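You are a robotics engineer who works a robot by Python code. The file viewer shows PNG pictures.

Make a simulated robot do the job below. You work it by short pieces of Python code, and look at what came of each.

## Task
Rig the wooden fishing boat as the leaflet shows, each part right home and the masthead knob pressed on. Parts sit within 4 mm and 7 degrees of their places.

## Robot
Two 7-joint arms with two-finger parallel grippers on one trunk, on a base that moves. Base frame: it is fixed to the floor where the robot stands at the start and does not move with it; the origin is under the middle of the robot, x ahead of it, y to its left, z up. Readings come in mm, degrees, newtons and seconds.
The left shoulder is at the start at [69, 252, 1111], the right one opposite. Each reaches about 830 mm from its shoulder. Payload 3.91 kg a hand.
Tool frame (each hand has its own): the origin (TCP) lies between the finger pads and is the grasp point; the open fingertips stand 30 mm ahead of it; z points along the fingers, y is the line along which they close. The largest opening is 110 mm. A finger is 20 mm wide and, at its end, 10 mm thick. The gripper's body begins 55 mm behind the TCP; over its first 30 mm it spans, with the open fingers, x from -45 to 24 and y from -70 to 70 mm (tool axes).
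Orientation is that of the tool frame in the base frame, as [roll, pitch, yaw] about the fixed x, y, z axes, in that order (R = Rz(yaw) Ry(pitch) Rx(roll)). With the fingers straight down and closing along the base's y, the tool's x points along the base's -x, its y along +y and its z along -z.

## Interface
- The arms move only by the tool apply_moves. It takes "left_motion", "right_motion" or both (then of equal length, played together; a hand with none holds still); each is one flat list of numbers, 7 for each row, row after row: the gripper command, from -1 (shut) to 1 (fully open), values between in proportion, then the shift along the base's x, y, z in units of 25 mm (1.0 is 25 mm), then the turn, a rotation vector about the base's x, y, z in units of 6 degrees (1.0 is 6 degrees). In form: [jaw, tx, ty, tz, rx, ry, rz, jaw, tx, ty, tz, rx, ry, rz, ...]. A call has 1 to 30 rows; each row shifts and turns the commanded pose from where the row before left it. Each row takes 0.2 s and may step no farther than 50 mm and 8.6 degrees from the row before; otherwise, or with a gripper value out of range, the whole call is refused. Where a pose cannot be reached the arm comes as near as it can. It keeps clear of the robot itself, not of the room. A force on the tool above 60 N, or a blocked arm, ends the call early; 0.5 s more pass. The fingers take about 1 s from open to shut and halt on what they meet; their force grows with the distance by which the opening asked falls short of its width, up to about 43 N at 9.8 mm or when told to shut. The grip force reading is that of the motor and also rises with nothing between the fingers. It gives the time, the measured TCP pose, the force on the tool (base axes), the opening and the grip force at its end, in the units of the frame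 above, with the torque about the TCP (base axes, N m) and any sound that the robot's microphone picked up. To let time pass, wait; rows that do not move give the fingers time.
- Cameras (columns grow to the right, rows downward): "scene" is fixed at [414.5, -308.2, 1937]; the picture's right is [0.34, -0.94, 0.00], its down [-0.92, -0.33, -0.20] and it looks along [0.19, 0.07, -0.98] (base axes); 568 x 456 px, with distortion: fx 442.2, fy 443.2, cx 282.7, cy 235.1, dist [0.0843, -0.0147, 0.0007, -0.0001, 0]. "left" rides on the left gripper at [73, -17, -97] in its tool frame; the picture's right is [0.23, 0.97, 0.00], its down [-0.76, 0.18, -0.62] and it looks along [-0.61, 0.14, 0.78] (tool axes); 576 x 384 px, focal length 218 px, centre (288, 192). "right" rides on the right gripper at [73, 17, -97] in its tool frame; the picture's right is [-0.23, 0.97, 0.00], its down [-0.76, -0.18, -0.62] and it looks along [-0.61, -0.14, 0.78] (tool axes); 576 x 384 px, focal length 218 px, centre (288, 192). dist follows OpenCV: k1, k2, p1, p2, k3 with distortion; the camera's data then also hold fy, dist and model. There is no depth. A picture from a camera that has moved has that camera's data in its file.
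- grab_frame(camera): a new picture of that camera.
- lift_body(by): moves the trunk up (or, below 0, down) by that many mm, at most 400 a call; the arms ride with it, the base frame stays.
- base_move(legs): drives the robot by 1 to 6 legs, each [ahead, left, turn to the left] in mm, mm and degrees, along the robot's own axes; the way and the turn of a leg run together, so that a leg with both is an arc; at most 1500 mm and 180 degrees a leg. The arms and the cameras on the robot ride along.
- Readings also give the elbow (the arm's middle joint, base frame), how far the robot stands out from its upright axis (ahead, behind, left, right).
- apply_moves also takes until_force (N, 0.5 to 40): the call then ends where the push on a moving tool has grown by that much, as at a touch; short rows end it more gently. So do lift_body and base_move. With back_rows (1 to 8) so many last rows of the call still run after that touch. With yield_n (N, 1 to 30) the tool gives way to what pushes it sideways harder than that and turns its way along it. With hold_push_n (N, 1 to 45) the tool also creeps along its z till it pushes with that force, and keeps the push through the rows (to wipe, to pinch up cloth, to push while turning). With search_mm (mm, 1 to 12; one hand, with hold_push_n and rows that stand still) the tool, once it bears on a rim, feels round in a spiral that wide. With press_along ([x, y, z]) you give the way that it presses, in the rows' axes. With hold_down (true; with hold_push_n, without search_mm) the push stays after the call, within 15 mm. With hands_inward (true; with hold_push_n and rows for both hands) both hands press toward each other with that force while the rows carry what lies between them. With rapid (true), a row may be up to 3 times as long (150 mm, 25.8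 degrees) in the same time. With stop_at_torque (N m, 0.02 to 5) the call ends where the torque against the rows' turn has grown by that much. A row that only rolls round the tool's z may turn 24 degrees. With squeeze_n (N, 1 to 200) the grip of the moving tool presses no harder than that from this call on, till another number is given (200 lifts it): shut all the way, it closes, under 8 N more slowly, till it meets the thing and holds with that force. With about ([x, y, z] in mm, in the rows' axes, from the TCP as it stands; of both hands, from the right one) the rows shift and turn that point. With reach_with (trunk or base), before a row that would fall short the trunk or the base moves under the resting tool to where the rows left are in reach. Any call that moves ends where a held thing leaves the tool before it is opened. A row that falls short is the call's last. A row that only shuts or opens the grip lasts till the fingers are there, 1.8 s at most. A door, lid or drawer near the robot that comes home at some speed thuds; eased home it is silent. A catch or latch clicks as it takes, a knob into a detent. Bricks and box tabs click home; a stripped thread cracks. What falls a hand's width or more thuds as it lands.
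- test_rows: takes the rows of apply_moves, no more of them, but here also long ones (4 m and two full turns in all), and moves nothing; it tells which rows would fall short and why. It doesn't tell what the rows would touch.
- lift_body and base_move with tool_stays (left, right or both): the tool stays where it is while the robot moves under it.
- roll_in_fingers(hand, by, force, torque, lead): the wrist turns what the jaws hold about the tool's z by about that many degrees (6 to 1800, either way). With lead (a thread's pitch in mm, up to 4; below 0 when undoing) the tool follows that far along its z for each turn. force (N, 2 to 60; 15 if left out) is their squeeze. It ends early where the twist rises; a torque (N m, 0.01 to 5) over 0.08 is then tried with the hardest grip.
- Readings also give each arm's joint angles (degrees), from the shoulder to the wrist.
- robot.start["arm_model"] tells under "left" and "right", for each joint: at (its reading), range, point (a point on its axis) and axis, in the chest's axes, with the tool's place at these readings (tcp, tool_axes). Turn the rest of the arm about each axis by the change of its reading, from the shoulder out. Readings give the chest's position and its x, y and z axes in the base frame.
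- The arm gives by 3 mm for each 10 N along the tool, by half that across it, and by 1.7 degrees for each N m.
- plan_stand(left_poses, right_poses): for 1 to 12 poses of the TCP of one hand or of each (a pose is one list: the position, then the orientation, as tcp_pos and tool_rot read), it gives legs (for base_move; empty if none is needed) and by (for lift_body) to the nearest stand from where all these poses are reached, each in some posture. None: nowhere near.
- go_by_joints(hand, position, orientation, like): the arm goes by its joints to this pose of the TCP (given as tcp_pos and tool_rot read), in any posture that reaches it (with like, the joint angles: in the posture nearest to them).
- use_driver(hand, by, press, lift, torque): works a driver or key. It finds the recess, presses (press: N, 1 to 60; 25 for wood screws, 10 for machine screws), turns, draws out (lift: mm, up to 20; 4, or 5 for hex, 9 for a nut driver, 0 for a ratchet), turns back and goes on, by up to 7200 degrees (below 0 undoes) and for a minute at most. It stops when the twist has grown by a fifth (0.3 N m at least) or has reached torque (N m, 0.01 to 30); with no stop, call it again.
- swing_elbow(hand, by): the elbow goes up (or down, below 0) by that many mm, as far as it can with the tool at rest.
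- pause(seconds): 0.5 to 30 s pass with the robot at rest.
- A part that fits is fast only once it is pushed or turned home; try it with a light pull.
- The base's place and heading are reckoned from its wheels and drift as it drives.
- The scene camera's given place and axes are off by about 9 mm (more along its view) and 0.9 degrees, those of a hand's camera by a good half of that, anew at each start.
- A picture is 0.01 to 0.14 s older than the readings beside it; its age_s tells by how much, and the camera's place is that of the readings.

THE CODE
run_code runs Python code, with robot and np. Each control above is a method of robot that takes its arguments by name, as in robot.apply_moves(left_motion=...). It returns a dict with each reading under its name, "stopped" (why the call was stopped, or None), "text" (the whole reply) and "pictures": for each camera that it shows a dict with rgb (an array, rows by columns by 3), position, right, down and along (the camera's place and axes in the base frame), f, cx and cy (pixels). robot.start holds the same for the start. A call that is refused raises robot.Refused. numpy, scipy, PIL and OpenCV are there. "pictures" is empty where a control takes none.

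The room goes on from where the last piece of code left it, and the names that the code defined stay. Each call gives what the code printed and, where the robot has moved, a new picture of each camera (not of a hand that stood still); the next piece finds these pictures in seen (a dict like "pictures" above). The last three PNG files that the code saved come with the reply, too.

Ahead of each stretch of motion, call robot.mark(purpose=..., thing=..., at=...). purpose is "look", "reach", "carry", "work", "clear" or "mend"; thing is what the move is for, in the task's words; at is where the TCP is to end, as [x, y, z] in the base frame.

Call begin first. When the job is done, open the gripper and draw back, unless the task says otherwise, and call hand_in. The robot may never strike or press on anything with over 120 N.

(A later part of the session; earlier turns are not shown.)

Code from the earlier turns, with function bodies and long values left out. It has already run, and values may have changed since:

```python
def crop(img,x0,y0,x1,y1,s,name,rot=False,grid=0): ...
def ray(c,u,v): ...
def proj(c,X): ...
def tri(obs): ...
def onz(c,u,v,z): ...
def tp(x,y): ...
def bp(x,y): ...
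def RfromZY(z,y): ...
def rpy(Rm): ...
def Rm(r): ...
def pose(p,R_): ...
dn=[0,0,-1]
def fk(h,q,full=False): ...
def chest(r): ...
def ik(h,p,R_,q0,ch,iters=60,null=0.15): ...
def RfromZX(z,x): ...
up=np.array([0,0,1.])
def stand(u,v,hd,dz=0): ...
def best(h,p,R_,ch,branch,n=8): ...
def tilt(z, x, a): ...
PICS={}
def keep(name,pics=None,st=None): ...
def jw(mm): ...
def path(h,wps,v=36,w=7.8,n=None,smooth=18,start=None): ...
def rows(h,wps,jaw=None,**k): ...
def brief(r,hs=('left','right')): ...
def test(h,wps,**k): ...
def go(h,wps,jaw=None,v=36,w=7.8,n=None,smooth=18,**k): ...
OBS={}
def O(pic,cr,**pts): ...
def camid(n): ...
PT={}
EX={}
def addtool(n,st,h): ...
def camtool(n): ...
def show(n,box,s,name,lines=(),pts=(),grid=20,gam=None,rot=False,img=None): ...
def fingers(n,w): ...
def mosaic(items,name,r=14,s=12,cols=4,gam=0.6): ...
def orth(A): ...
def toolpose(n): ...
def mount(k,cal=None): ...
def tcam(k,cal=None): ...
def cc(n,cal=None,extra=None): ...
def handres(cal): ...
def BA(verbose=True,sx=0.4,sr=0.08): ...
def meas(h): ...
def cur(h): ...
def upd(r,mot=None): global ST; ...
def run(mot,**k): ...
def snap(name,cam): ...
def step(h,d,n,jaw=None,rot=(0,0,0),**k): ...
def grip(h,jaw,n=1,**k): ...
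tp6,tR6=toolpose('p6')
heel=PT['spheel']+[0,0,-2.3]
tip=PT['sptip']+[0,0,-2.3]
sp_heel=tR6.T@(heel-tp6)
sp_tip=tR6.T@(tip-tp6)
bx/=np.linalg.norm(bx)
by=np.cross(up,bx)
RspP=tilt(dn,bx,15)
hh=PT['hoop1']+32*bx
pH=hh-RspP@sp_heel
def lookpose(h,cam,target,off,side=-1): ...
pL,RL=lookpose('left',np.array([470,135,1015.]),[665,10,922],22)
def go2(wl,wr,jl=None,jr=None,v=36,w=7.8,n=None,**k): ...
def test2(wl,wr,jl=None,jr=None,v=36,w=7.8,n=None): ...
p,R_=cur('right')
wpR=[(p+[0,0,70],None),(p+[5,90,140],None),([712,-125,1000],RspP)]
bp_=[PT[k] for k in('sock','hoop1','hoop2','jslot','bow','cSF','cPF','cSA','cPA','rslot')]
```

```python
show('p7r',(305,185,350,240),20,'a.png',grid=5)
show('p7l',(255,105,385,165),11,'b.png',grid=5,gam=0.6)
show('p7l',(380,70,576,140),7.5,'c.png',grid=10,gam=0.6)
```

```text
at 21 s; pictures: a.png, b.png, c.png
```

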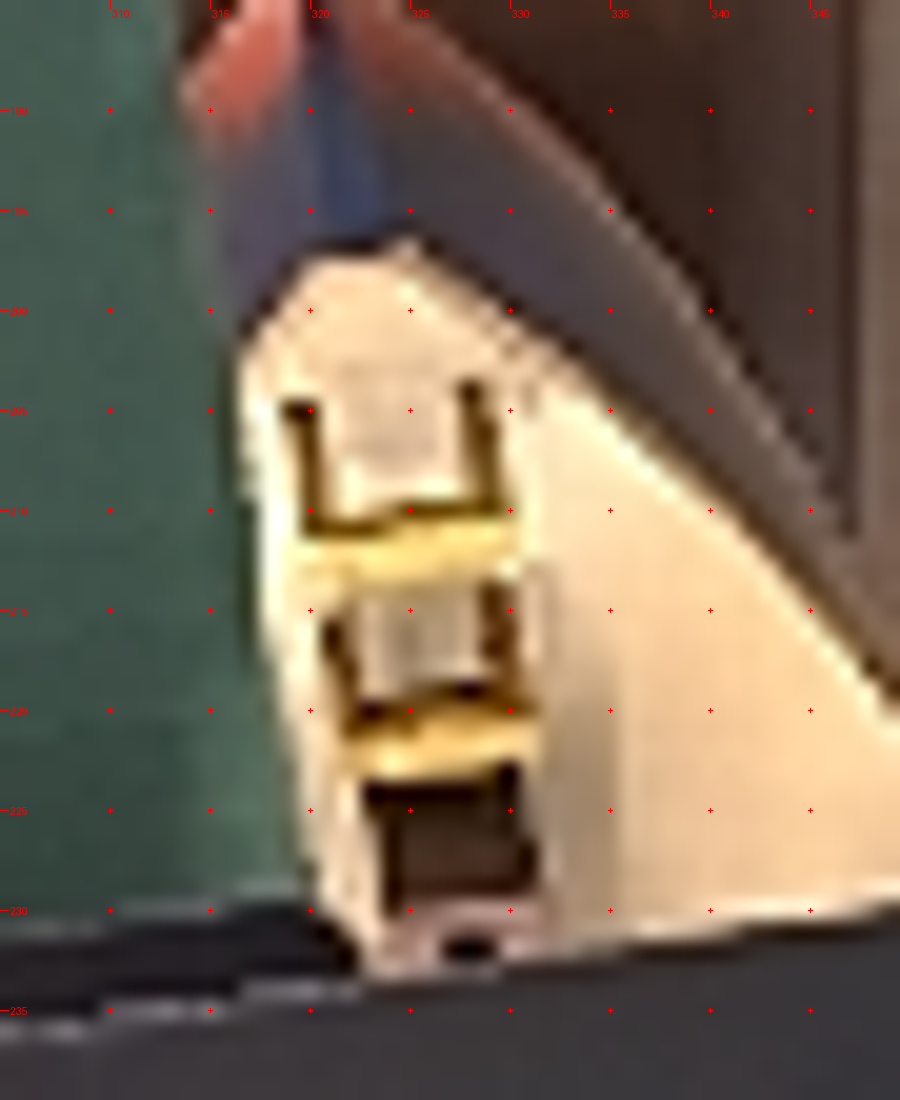

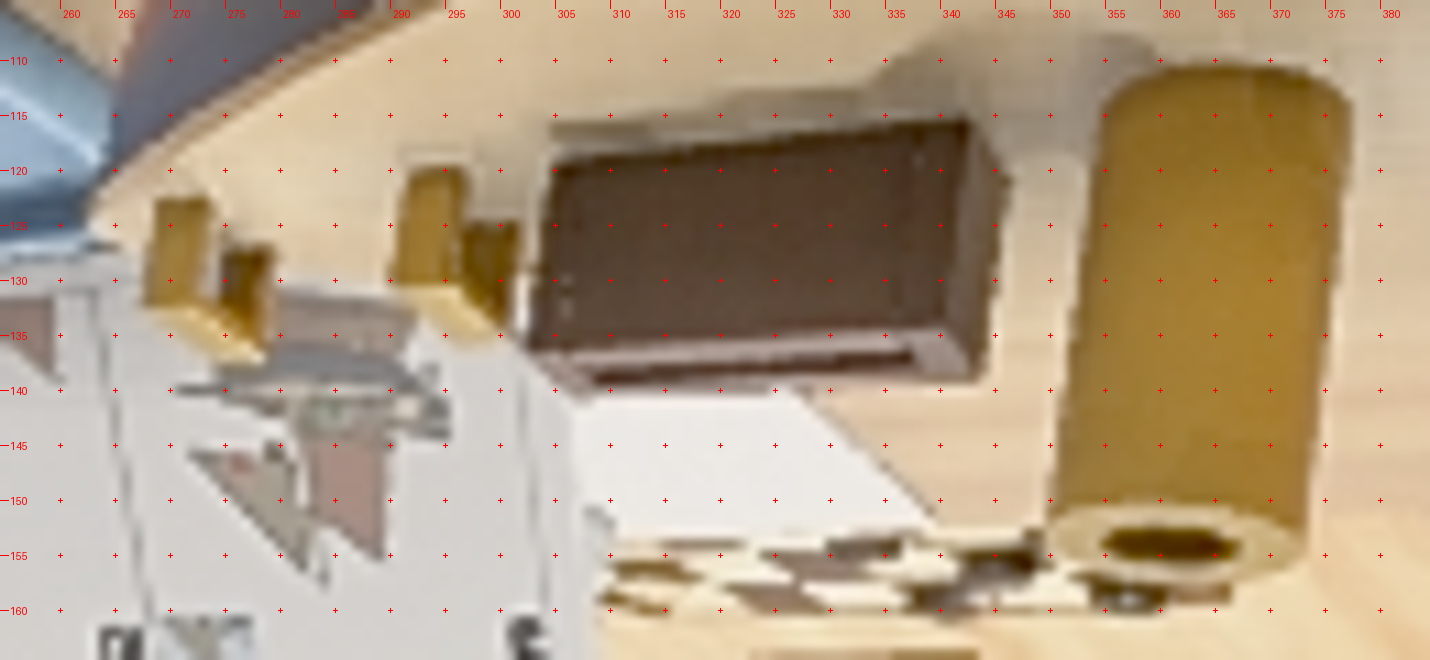

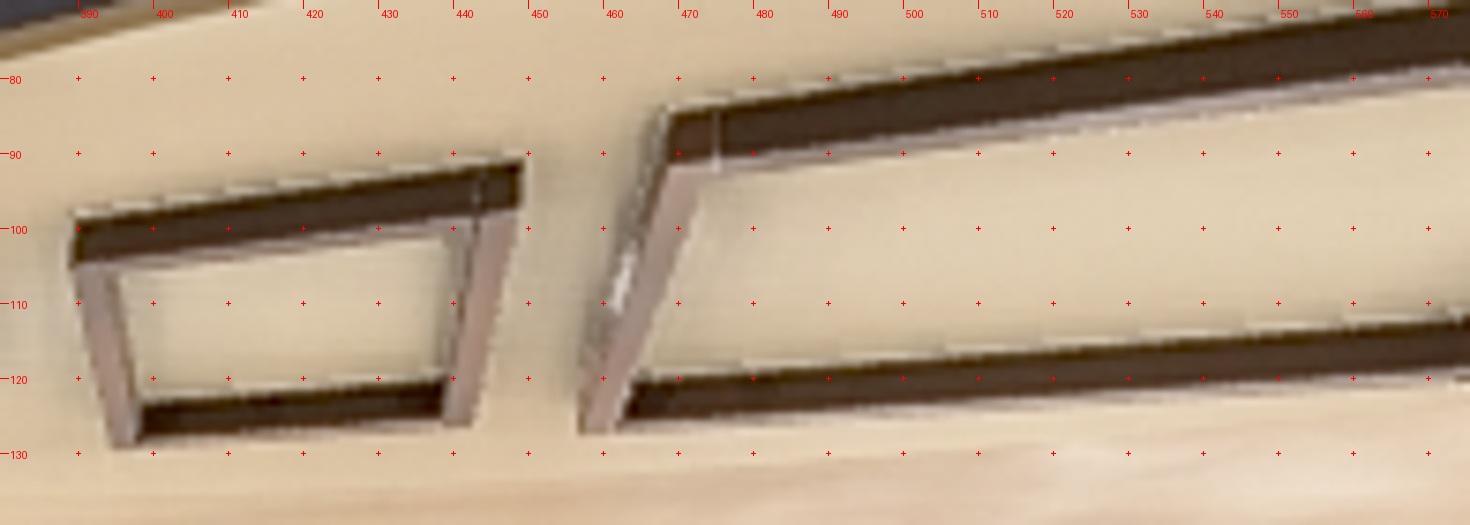

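```python
O('p7r',(305,185,20),bow=(355,255),hoop1=(407,551),hoop2=(443,747))
O('p7l',(255,105,11),hoop1=(205,335),hoop2=(443,314),sock=(1172,545),jslot=(757,364),bow=(88,222))
O('p7l',(380,70,7.5),cSF=(683,171),cPF=(598,428))
O('p5',(200,90,6),cabF=(600,217),cabN=(1108,152),sptip=(492,300),knob=(980,660),tiltip=(993,777))
O('p6',(200,90,5),cabF=(490,239),cabN=(934,185),knob=(820,590),mtop=(595,484))
O('p7l',(180,30,5),boom=(356,457))
BA(['sock','hoop1','hoop2','jslot','bow','cSF','cPF','cSA','cPA','rslot','sternS','sternP','mtop','boom','cabF','cabN','knob'])
cl=np.array([PT[k] for k in('sock','hoop1','hoop2','jslot','bow','rslot')]+[(PT['cSF']+PT['cPF'])/2,(PT['cSA']+PT['cPA'])/2,(PT['sternS']+PT['sternP'])/2])
k_=np.polyfit(cl[:,1],cl[:,0],1);print(k_,(np.polyval(k_,cl[:,1])-cl[:,0]).round(1))
bx=np.array([-k_[0],-1,0]);bx/=np.linalg.norm(bx);by=np.cross(up,bx)
B0=np.array([np.polyval(k_,PT['sock'][1]),PT['sock'][1],0]);BR=np.stack([bx,by,up],1)
def B(f,l,z): return B0+BR@np.array([f,l,z],float)
def Bi(X): return (BR.T@(np.array(X)-B0)).round(1)
def uv(cr,X,Y): return cr[0]+X/cr[2]-.5,cr[1]+Y/cr[2]-.5
def onpl(n,cr,X,Y,p0,nrm):
    o,d=ray(cc(n,None,EX.get(n)),*uv(cr,X,Y));return o+d*((np.array(p0)-o)@nrm)/(d@nrm)
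print(B0,bx,{k:Bi(PT[k]).tolist() for k in('sock','hoop1','hoop2','jslot','bow','cSF','cPF','cSA','cPA','rslot','sternS','sternP')})
for z in(917,918,919):
    print(z,'hoop1 legs',[Bi(onpl('p7r',(305,185,20),*q,[0,0,z],up)).tolist() for q in((282,402),(318,398),(460,382),(490,378))])
    print('  left',[Bi(onpl('p7l',(255,105,11),*q,[0,0,z],up)).tolist() for q in((155,198),(211,196),(554,157),(970,119),(1010,180))],[Bi(onpl('p7l',(380,70,7.5),*q,[0,0,z],up)).tolist() for q in((75,219),(523,160),(672,115),(143,405),(447,380),(632,382))])
```

```text
r [ 1.01 -2.28 -8.37 -0.02  0.48 -0.53] +- [0.23 0.39 0.6  0.09 0.08 0.06]
l [ 1.63  0.   -5.94  0.12  0.44 -0.08] +- [0.19 0.39 0.59 0.1  0.07 0.06]
s [-11.43   3.64   9.06  -0.06   0.63  -0.4 ] +- [4.26 5.37 1.48 0.28 0.21 0.08]
d [1.86 2.22 0.01] +- [0.89 0.8  0.12]
g [  9.53  30.13   0.52  23.23 -63.01  45.81  25.17] +- [0.11 0.48 0.18 0.45 0.6  0.37 0.21]
hand res 1.2 cost 72 ex {}
cabF [ 685.4 -448.1  846.9] [0.3 0.5 0.7] {}
cabN [ 642.  -453.3  847.1] [0.4 0.5 0.7] {'p1_r': 0.9}
knob [ 622.9 -359.6  835.1] [0.4 0.6 0.7] {}
boom [ 812.5 -125.6  837.8] [0.7 0.6 0.9] {}
mtop [ 666.9 -394.2  836.7] [0.4 0.6 0.7] {}
sock [651.6 113.2 953.5] [0.8 0.5 0.7] {}
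sternS [595.5 271.2 920.3] [1.  1.1 1.6] {}
sternP [662.5 280.8 918.9] [1.2 1.4 2. ] {}
rslot [625.6 292.6 921.7] [1.1 1.4 1.8] {}
cSF [618.5 174.5 924.1] [0.9 0.5 0.8] {}
cSA [609.  232.9 926.2] [1.  1.  1.5] {}
cPA [657.1 240.2 925.3] [1.1 1.  1.5] {}
cPF [665.9 181.6 924. ] [1.  0.6 0.8] {}
bow [666.7   3.2 918.1] [0.6 0.6 0.7] {}
jslot [657.5  76.8 936.7] [0.9 0.6 0.8] {}
hoop1 [664.4  19.4 930.9] [0.6 0.5 0.7] {}
hoop2 [660.1  46.9 930.9] [0.7 0.6 0.7] {'p1_l': 0.8}
[-1.41521072e-01  6.67343046e+02] [-0.3  0.2  0.6 -1.   0.2  0.3 -0.1  0.8 -0.7]
[651.32293065 113.19950238   0.        ] [ 0.1401248  -0.99013385  0.        ] {'sock': [0.0, 0.3, 953.5], 'hoop1': [94.7, -0.2, 930.9], 'hoop2': [66.9, -0.6, 930.9], 'jslot': [36.9, 1.0, 936.7], 'bow': [111.0, -0.2, 918.1], 'cSF': [-65.3, -23.9, 924.1], 'cPF': [-65.7, 24.1, 924.0], 'cSA': [-124.4, -25.2, 926.2], 'cPA': [-125.0, 23.5, 925.3], 'rslot': [-181.2, -0.3, 921.7], 'sternS': [-164.3, -33.2, 920.3], 'sternP': [-164.4, 34.5, 918.9]}
917 hoop1 legs [[93.0, 6.4, 917.0], [92.8, 3.9, 917.0], [91.9, -5.7, 917.0], [91.8, -7.7, 917.0]]
  left [[102.4, -2.0, 917.0], [96.2, -1.2, 917.0], [58.2, -1.3, 917.0], [20.6, 0.1, 917.0], [20.5, 11.1, 917.0]] [[-19.8, -16.7, 917.0], [-55.4, -16.4, 917.0], [-64.9, -20.1, 917.0], [-22.6, 25.3, 917.0], [-52.4, 25.0, 917.0], [-68.8, 28.9, 917.0]]
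918 hoop1 legs [[94.6, 6.4, 918.0], [94.4, 3.9, 918.0], [93.5, -5.6, 918.0], [93.4, -7.6, 918.0]]
  left [[100.9, -3.8, 918.0], [94.7, -3.0, 918.0], [57.1, -3.1, 918.0], [19.9, -1.8, 918.0], [19.8, 9.2, 918.0]] [[-20.1, -18.3, 918.0], [-55.3, -18.1, 918.0], [-64.7, -21.7, 918.0], [-22.8, 23.2, 918.0], [-52.3, 22.9, 918.0], [-68.5, 26.8, 918.0]]
919 hoop1 legs [[96.2, 6.4, 919.0], [95.9, 4.0, 919.0], [95.1, -5.5, 919.0], [95.0, -7.5, 919.0]]
  left [[99.4, -5.6, 919.0], [93.2, -4.8, 919.0], [56.1, -5.0, 919.0], [19.2, -3.6, 919.0], [19.1, 7.2, 919.0]] [[-20.4, -20.0, 919.0], [-55.2, -19.7, 919.0], [-64.5, -23.4, 919.0], [-23.1, 21.1, 919.0], [-52.3, 20.8, 919.0], [-68.3, 24.7, 919.0]]
at 21 s; pictures: none, as the robot has not moved
```

```python
RspP=tilt(dn,bx,15)
pH=B(106,-0.6,926)-RspP@sp_heel;print(pH)
go('right',[(pH+12*bx+[0,0,10],RspP),(pH,RspP)],v=22,smooth=6)
snap('p8r','right');snap('p8l','left');snap('p8s','scene')
def box(p0,p1,w,h,upv=up):
    p0=np.array(p0);p1=np.array(p1);a=(p1-p0)/np.linalg.norm(p1-p0);s=np.cross(upv,a);s/=np.linalg.norm(s);u=np.cross(a,s)
    c=[s*w/2+u*h/2,-s*w/2+u*h/2,-s*w/2-u*h/2,s*w/2-u*h/2]
    return [[p0+x for x in c+c[:1]],[p1+x for x in c+c[:1]]]+[[p0+x,p1+x] for x in c]
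t_,R_=toolpose('p8r');print(Bi(t_+R_@sp_heel),Bi(t_+R_@sp_tip))
rod=box(t_+R_@sp_heel,t_+R_@sp_tip,6,6)
show('p8l',(195,100,315,155),12,'a.png',rod,grid=10,gam=0.6)
show('p8l',(195,100,315,155),12,'b.png',grid=10,gam=0.6)
show('p8s',(150,150,250,200),12,'c.png',[[t_+R_@sp_heel,t_+R_@sp_tip]],[PT['hoop1'],PT['hoop2']],grid=10)
```

```text
[680.401843   -96.55647606 955.27199101]
t 21.8 stopped None
right [678.0, -95.9, 955.6] [179.8, 15.2, -81.8] F [0.0, 0.2, 0.1] T [0.0, -0.02, 0.03] w 5.5 26.8 q [97.4, 59.1, -84.8, 105.0, 92.6, -75.1, -40.9]
>> right joints allow a turn about the tool's z of: [210.0, -130.0]
[105.1  -1.2 925.9] [ 2.214e+02 -8.000e-01  9.256e+02]
at 22 s; pictures: scene, right, a.png, b.png, c.png
```

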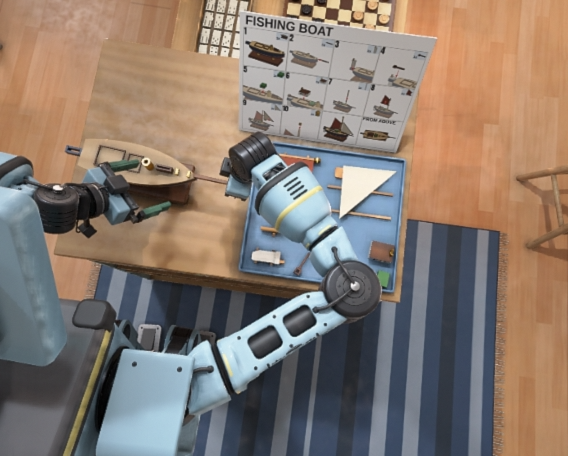

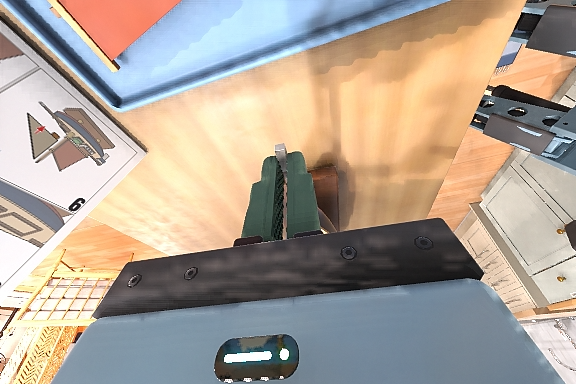

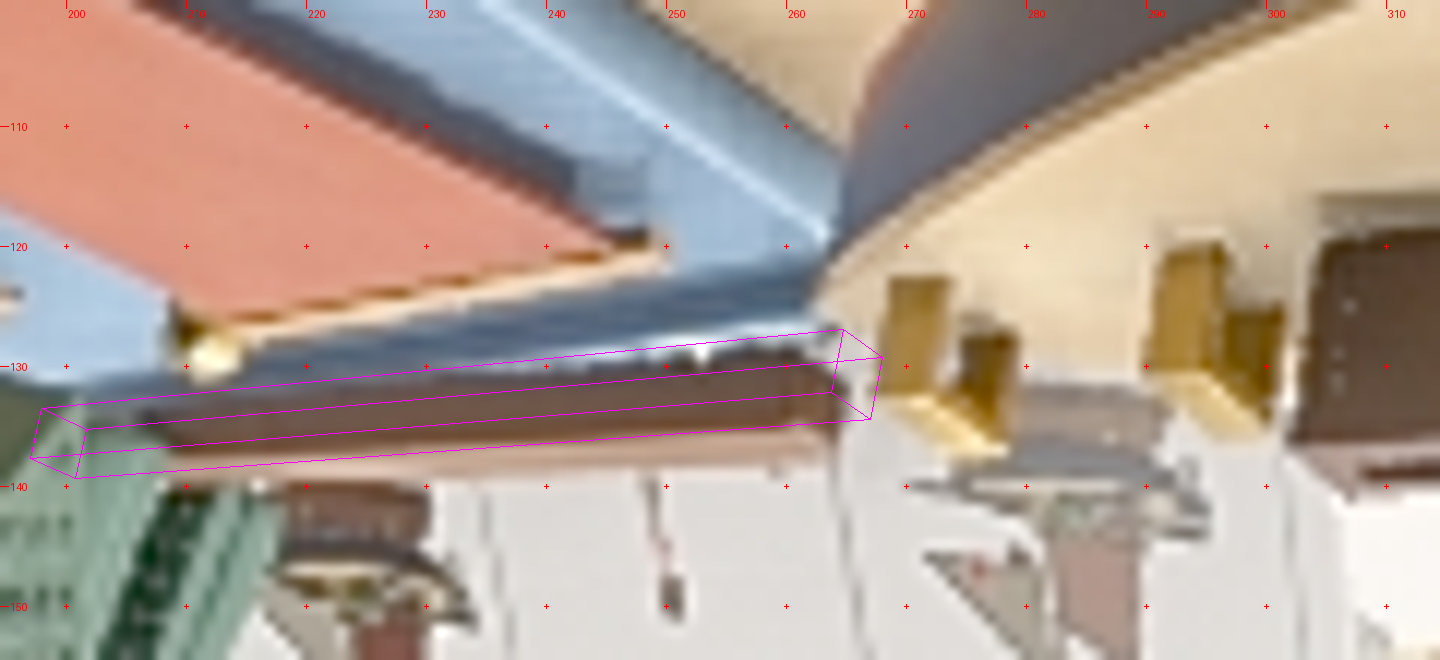

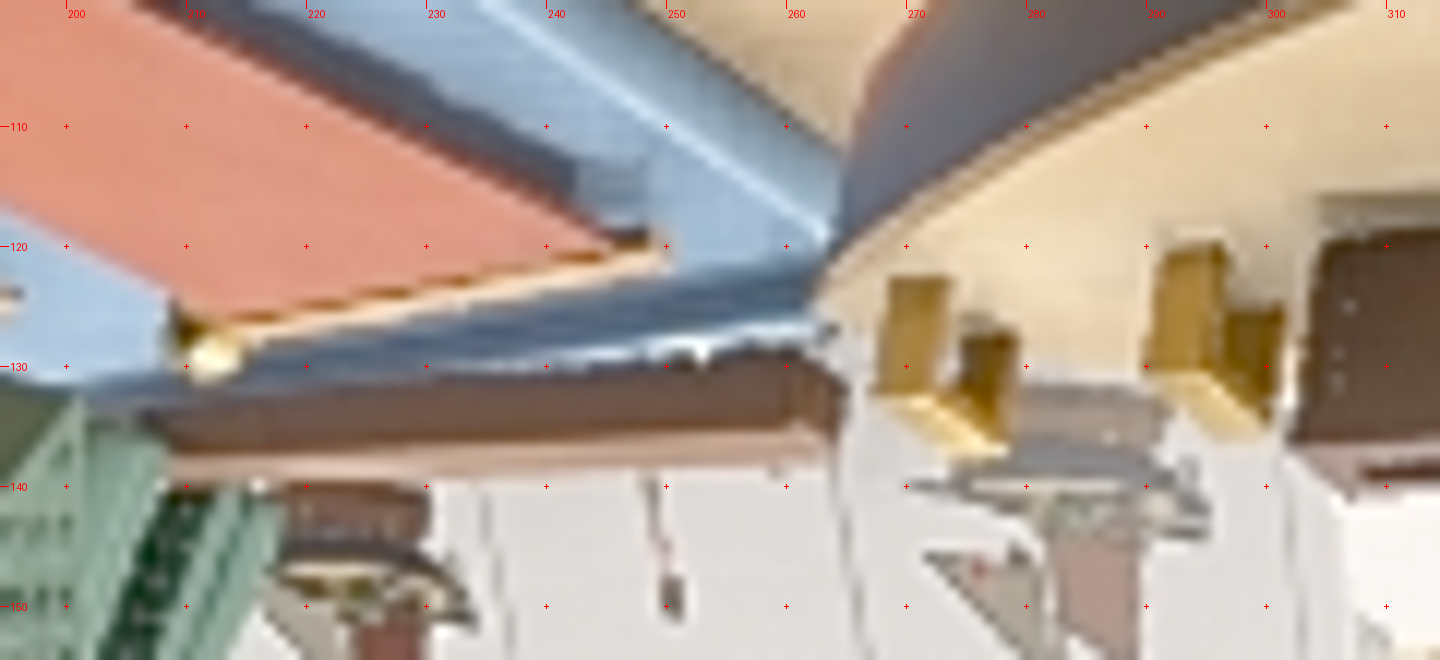

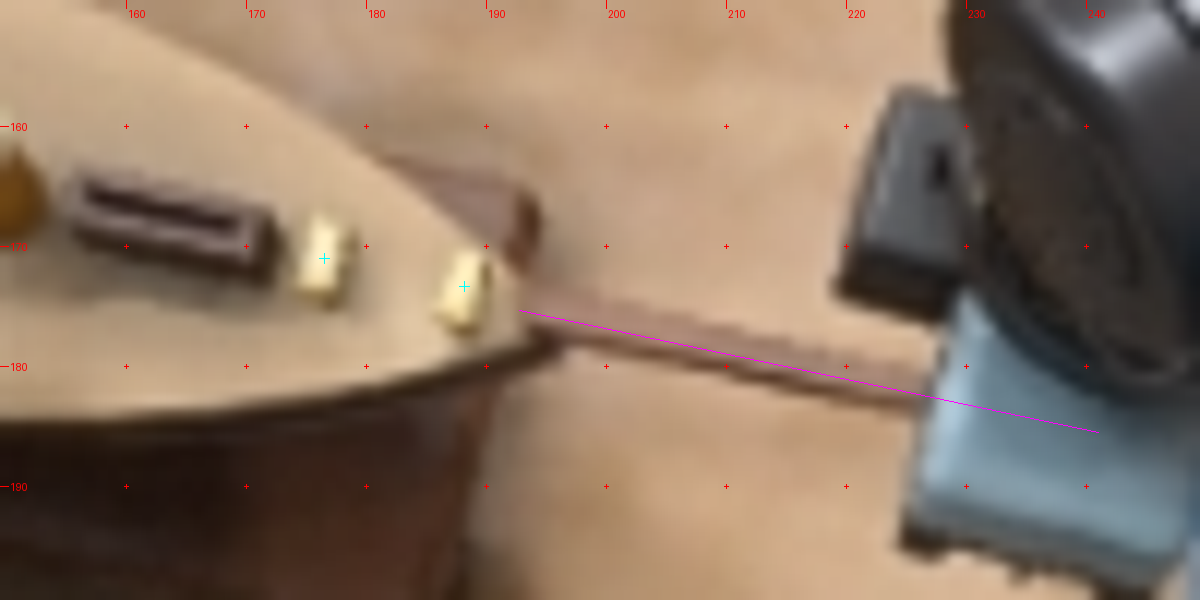

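```python
def plane(n,cr,a,b):
    c=cc(n,None,EX.get(n));o,d1=ray(c,*uv(cr,*a));_,d2=ray(c,*uv(cr,*b));nn=np.cross(d1,d2);return o,nn/np.linalg.norm(nn)
def meet(p1,p2,p3):
    A=np.array([p1[1],p2[1],p3[1]]);return np.linalg.solve(A,[p[0]@p[1] for p in(p1,p2,p3)])
EX['p8l']=EX['p7l'];PICS['p8l']['TP'],PICS['p8l']['TR']=toolpose('p7l')
pl=plane('p8l',(195,100,12),(814,444),(200,471));ps_=plane('p8s',(150,150,12),(560,307),(900,377))
for f in(110,150,190):print('top centre',Bi(meet(pl,ps_,(B(f,0,0),bx))))
for l in(-1,0,1):
    print(l,[Bi(onpl('p8l',(195,100,12),*q,B(0,l+s,0),by)).tolist() for q,s in(((800,346),-3.3),((796,426),-3.3),((832,464),3.3),((842,385),3.3),((200,405),-3.3),((200,458),-3.3))])
print('hoop',[Bi(onpl('p8l',(195,100,12),*q,B(0,-0.5+s,0),by)).tolist() for q,s in(((890,277),-6.8),((877,396),-6.8),((950,277),-6.8),((938,394),-6.8),((1008,455),6.8),((1016,330),6.8))])
print('hoop scene',Bi(onpl('p8s',(150,150,12),466,289,[0,0,931],up)),Bi(onpl('p8s',(150,150,12),324,256,[0,0,931],up)))
```

```text
top centre [ 1.10e+02 -6.00e-01  9.32e+02]
top centre [1.500e+02 1.000e-01 9.308e+02]
top centre [1.900e+02 8.000e-01 9.296e+02]
-1 [[109.4, -4.3, 924.2], [108.2, -4.3, 931.9], [108.9, 2.3, 932.8], [109.4, 2.3, 925.0], [192.3, -4.3, 924.2], [190.5, -4.3, 930.3]]
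0 [[110.3, -3.3, 923.6], [109.1, -3.3, 931.4], [109.7, 3.3, 932.3], [110.3, 3.3, 924.6], [193.7, -3.3, 923.7], [191.8, -3.3, 929.8]]
1 [[111.2, -2.3, 923.1], [109.9, -2.3, 930.9], [110.6, 4.3, 931.9], [111.1, 4.3, 924.1], [195.1, -2.3, 923.2], [193.2, -2.3, 929.4]]
hoop [[97.8, -7.3, 920.0], [96.9, -7.3, 931.1], [91.2, -7.3, 920.7], [90.2, -7.3, 931.4], [92.0, 6.3, 931.2], [93.5, 6.3, 919.2]]
hoop scene [ 9.52e+01 -7.00e-01  9.31e+02] [ 6.67e+01 -1.00e-01  9.31e+02]
at 22 s; pictures: none, as the robot has not moved
```

```python
robot.mark(purpose="work",thing="bowsprit",at=(cur('right')[0]-54*bx-[0,0,3.6]).tolist())
step('right',-8*bx+[0,0,-3.6],4,until_force=3)
snap('p9l','left');snap('p9s','scene');PICS['p9l']['TP'],PICS['p9l']['TR']=toolpose('p7l');EX['p9l']=EX['p7l']
show('p9l',(235,105,315,150),18,'b.png',grid=10,gam=0.6)
show('p9s',(165,155,235,195),16,'c.png',[[B(60,-0.5,928),B(190,-0.5,928)]],grid=10)
```

```text
t 23.0 stopped None
right [678.6, -89.4, 951.4] [179.8, 15.1, -81.8] F [0.0, -0.4, 0.5] T [0.02, 0.01, -0.03] w 5.5 27.0 q [97.0, 58.1, -84.9, 105.0, 92.0, -74.8, -39.9]
>> right joints allow a turn about the tool's z of: [210.0, -130.0]
at 23 s; pictures: scene, right, b.png, c.png
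```

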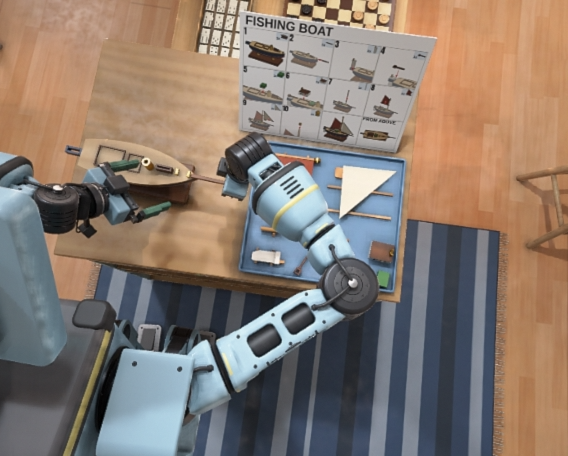

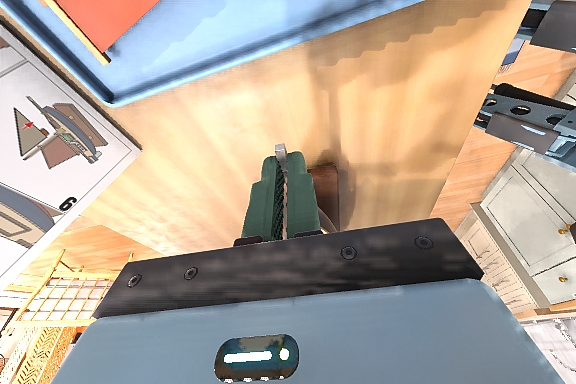

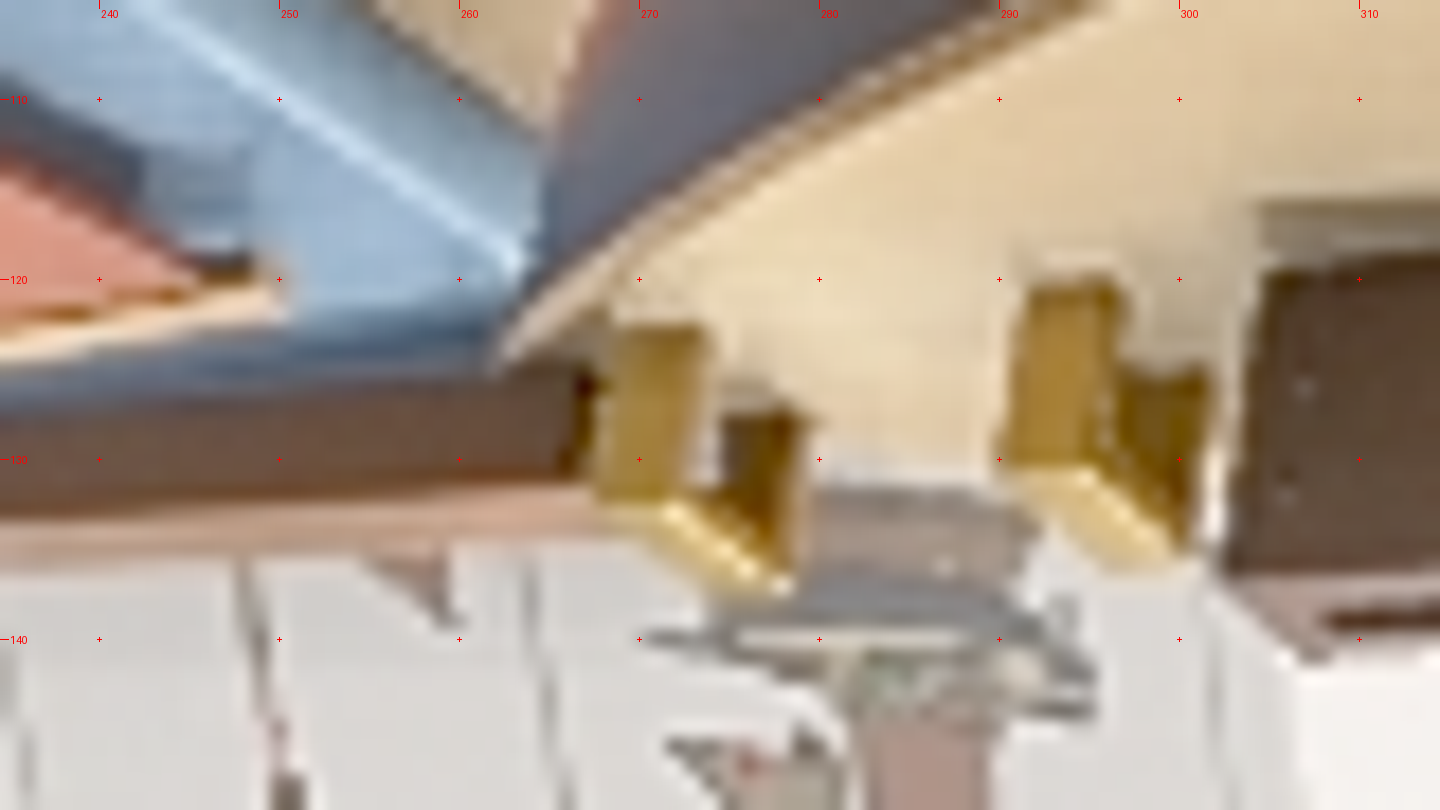

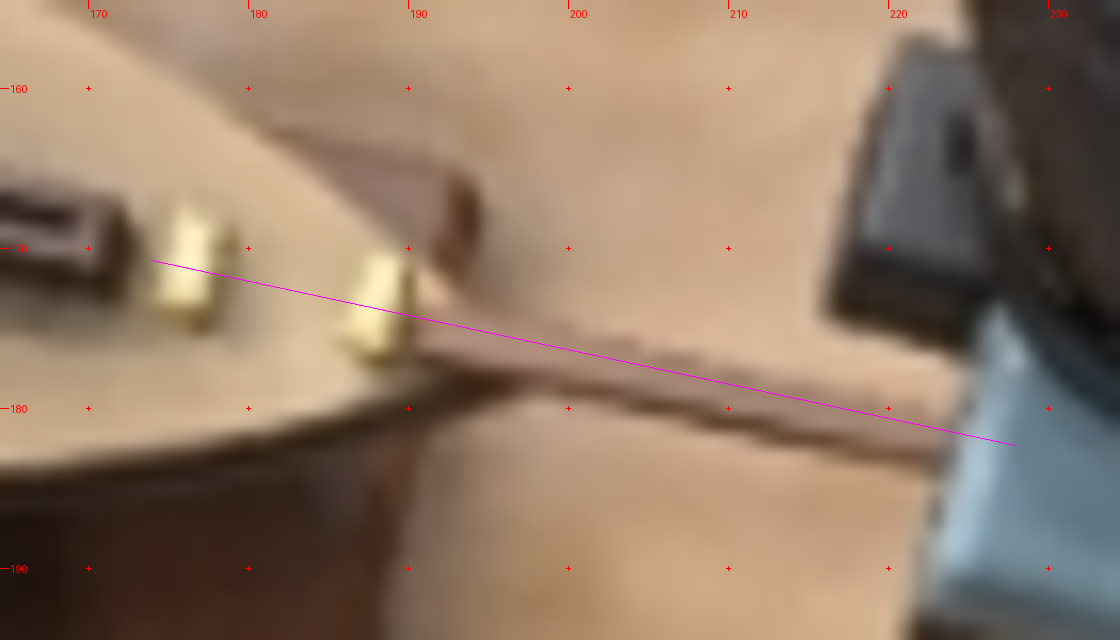

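```python
m=[-1]+((0.5*by-1.5*bx)/25).tolist()+[0,0,0]+([-1]+((-2.0*bx)/25).tolist()+[0,0,0])*25
r=run({'right':m},until_force=3)
print(Bi(meas('right')[0]))
snap('p10l','left');PICS['p10l']['TP'],PICS['p10l']['TR']=toolpose('p7l');EX['p10l']=EX['p7l']
show('p10l',(235,105,335,150),14,'b.png',grid=10,gam=0.6)
```

```text
t 28.3 stopped stopped in row 24 (right hand): the force on the tool changed by as much as was asked; the commanded pose now lies on the row's line, as far along as the tool got
right [671.8, -45.5, 951.4] [179.8, 15.1, -81.8] F [1.1, -0.4, -0.5] T [-0.06, -0.02, -0.02] w 5.5 26.9 q [98.2, 52.4, -86.3, 105.0, 90.4, -74.2, -33.8]
>> right joints allow a turn about the tool's z of: [200.0, -130.0]
>> stopped in row 24 (right hand): the force on the tool changed by as much as was asked; the commanded pose now lies on the row's line, as far along as the tool got
[160.   -2.  951.4]
at 28 s; pictures: scene, right, b.png
```

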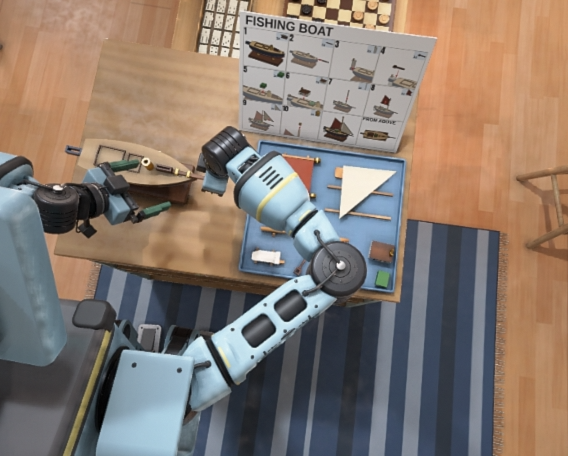

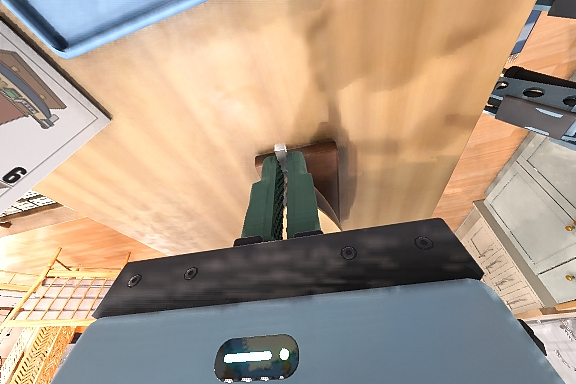

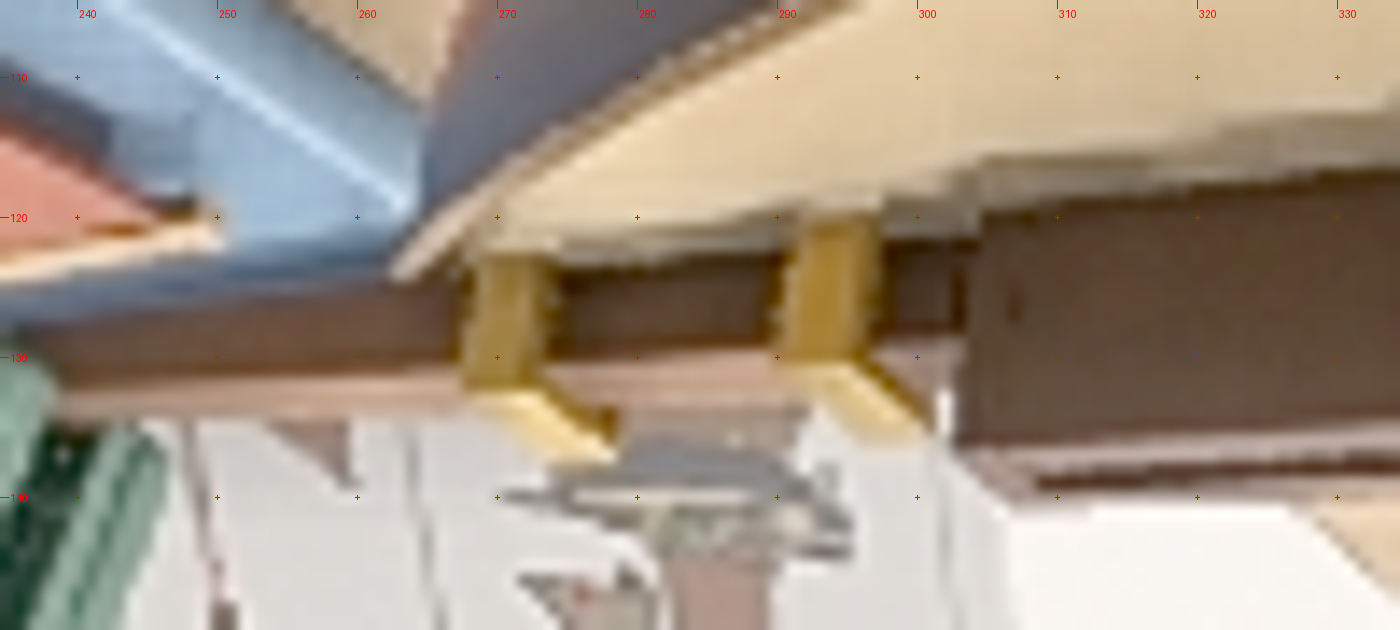

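```python
show('p7l',(0,0,150,110),9,'a.png',grid=10)
show('p0_s',(245,243,320,285),16,'b.png',grid=10)
show('p1_r',(225,62,285,105),20,'c.png',grid=10,gam=2)
```

```text
at 28 s; pictures: a.png, b.png, c.png
```

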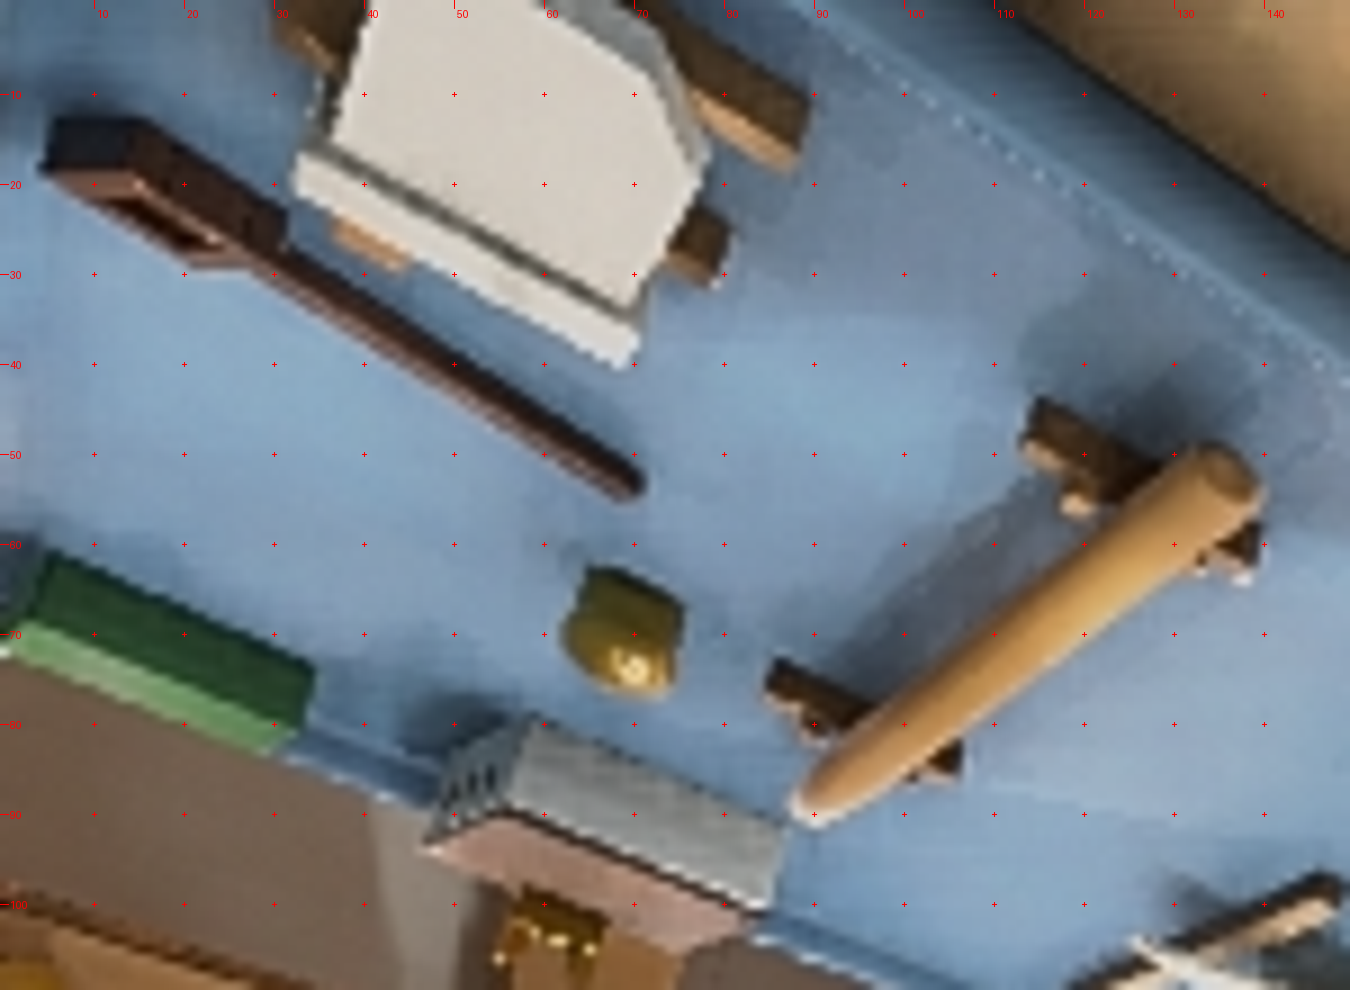

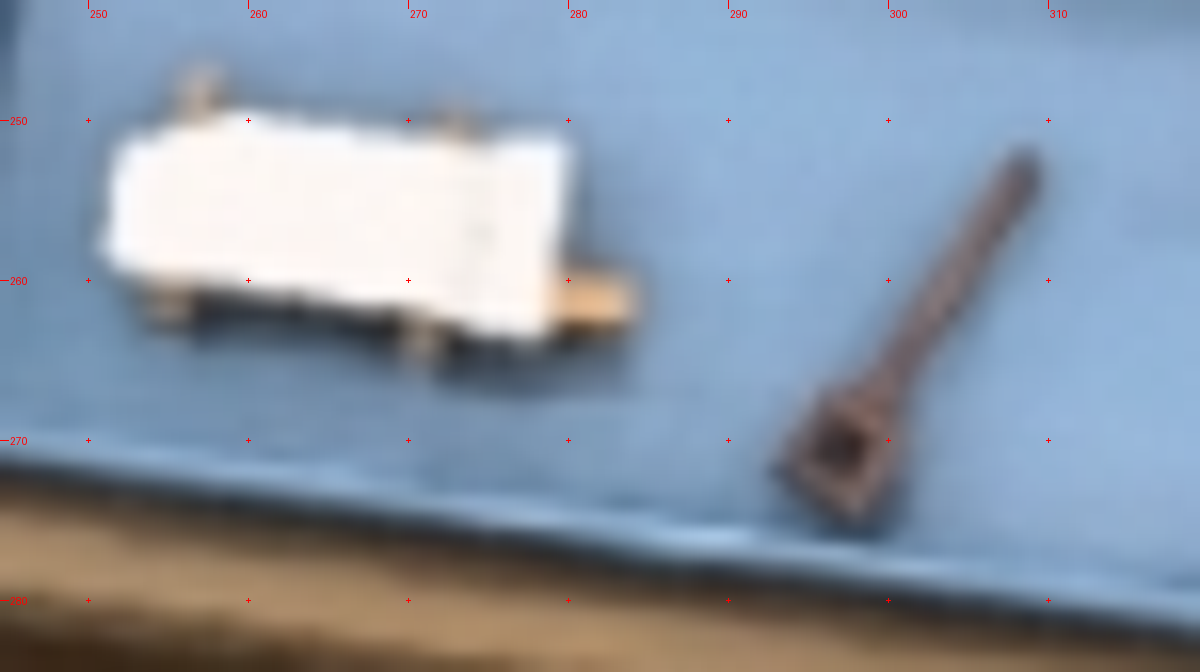

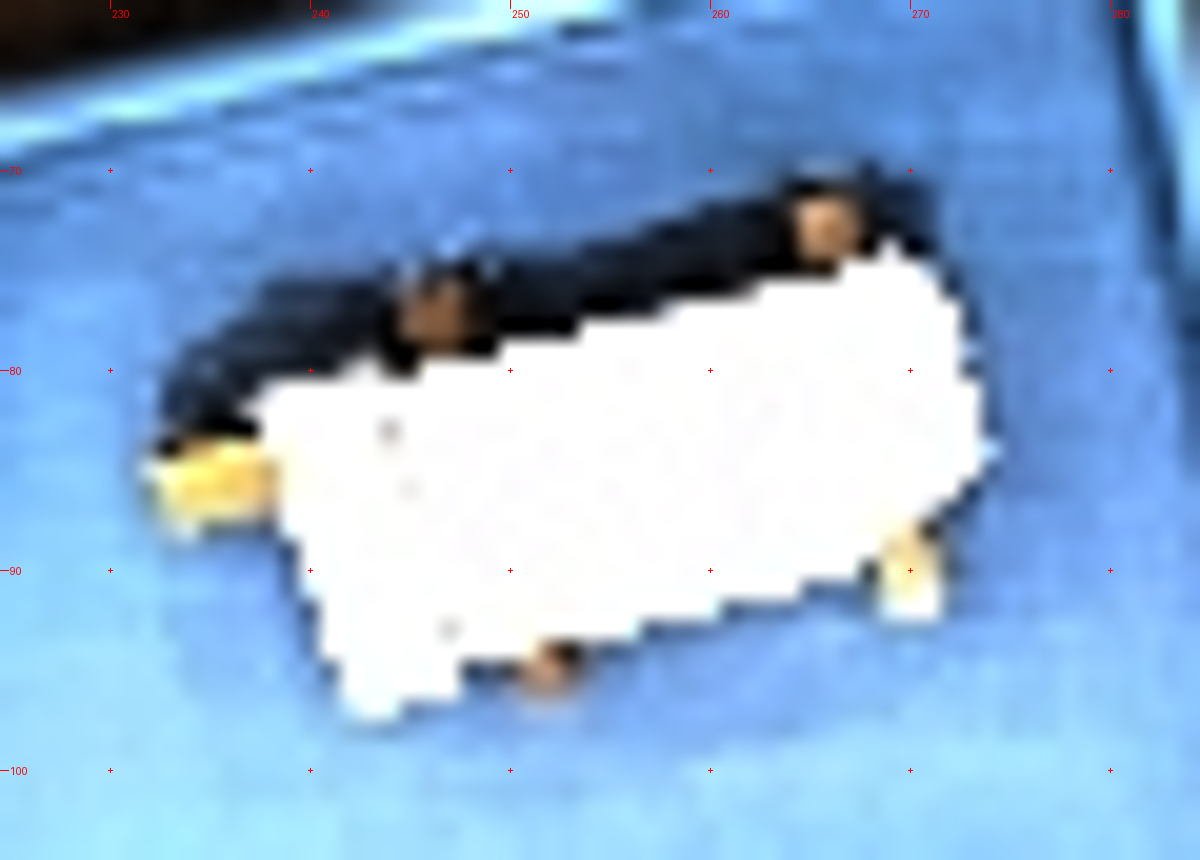

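```python
O('p0_s',(245,243,16),ruFT=(570,140),ruAT=(550,338),ruPeg=(637,301),ruFF=(118,145),ruAF=(104,250),ruR1=(207,68),ruR2=(425,362))
O('p1_r',(225,62,20),ruAT=(252,392),ruFT=(356,724),ruPeg=(150,497),ruFF=(996,452),ruAF=(955,290),ruR1=(912,620),ruR2=(437,285))
O('p7l',(0,0,9),ruAT=(294,190),ruFT=(624,369),tilhole=(168,226),tiltip=(632,498),knob=(622,650),ruR1=(788,166),mfoot=(1227,480),mtop=(812,808),cabN=(508,820),cabF=(772,920))
for n in('ruFT','ruAT','ruPeg','ruFF','ruAF','ruR1','ruR2','tilhole','tiltip','knob','mfoot','mtop'):
    X,e=tri([(cc(p,None,EX.get(p)),*q) for p,q in OBS[n].items()]);PT[n]=X;print(n,X,np.abs(e).max())
rf=PT['ruFT']-PT['ruAT'];print(np.linalg.norm(rf),rf)
rtop=(PT['ruFT']+PT['ruAT'])/2;rfoot=(PT['ruFF']+PT['ruAF'])/2;print(rtop-rfoot,np.linalg.norm(rtop-rfoot))
print([onpl('p1_r',(225,62,20),*q,[0,0,836],up).round(1) for q in((420,385),(835,275),(480,662),(865,580))])
```

```text
ruFT [ 579.5 -242.6  842.7] 0.8
ruAT [ 549.4 -249.8  841.8] 0.3
ruPeg [ 559.5 -261.   840.6] 0.2
ruFF [ 555.8 -176.   833.1] 0.0
ruAF [ 540.  -179.8  834.9] 0.3
ruR1 [ 571.3 -185.1  833.9] 1.1
ruR2 [ 541.7 -232.5  827.1] 0.3
tilhole [ 549.9 -298.4  833.8] 1.0
tiltip [ 604.3 -311.   828.6] 1.0
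knob [ 623.1 -360.   835.9] 0.8
mfoot [ 619.1 -174.3  838.9] 1.1
mtop [ 666.9 -394.1  837.1] 0.6
30.962235061442218 [30.1  7.2  0.9]
[ 16.55 -68.3    8.25] 70.7591336860479
[array([ 549.6, -233.5,  836. ]), array([ 539.2, -191.4,  836. ]), array([ 575.8, -230.2,  836. ]), array([ 567.4, -189.7,  836. ])]
at 28 s; pictures: none, as the robot has not moved
```

```python
ru=rtop-rfoot;ru[2]=0;ru/=np.linalg.norm(ru)
Rru=RfromZX(dn,ru);gru=rfoot+31*ru;gru[2]=828
pru=gru+[0,0,30];print(pru)
p,R_=cur('right')
robot.mark(purpose="clear",thing="bowsprit",at=(p+[0,0,30]).tolist())
grip('right',jw(22),n=1)
wp=[(p+[0,-5,28],None),(p+[-50,-90,30],Rru),(pru+[0,0,45],Rru)]
test('right',wp)
robot.mark(purpose="reach",thing="rudder",at=pru.tolist())
m=rows('right',wp,jw(22),v=32);a=np.array(m).reshape(-1,7);a[3:,0]=jw(46)
run({'right':a.ravel().tolist()})
snap('p11r','right');snap('p11l','left');PICS['p11l']['TP'],PICS['p11l']['TR']=toolpose('p7l');EX['p11l']=EX['p7l']
show('p11l',(215,105,335,150),12,'b.png',grid=10,gam=0.6)
show('p11r',(200,0,400,230),5.5,'a.png',pts=[PT[n] for n in('ruFT','ruAT','ruPeg','ruFF','ruAF','ruR1','ruR2','tilhole','tiltip')],grid=10,gam=2)
```

```text
[ 555.20044447 -208.02811827  858.        ]
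t 28.9 stopped None
right [671.7, -45.5, 951.4] [179.8, 15.1, -81.8] F [-0.4, -0.3, 0.1] T [0.04, 0.01, -0.05] w 22.1 0.1 q [98.2, 52.4, -86.3, 105.0, 90.4, -74.2, -33.8]
>> right joints allow a turn about the tool's z of: [200.0, -130.0]
9 rows: every row is in reach
t 31.5 stopped None
right [556.3, -208.1, 903.8] [-179.9, 0.0, -76.5] F [0.1, 0.0, -0.6] T [0.0, -0.01, -0.05] w 46.4 0.0 q [91.3, 80.1, -92.5, 131.0, 73.8, -76.7, -37.4]
>> right joints allow a turn about the tool's z of: [210.0, -130.0]
at 32 s; pictures: scene, right, b.png, a.png
```

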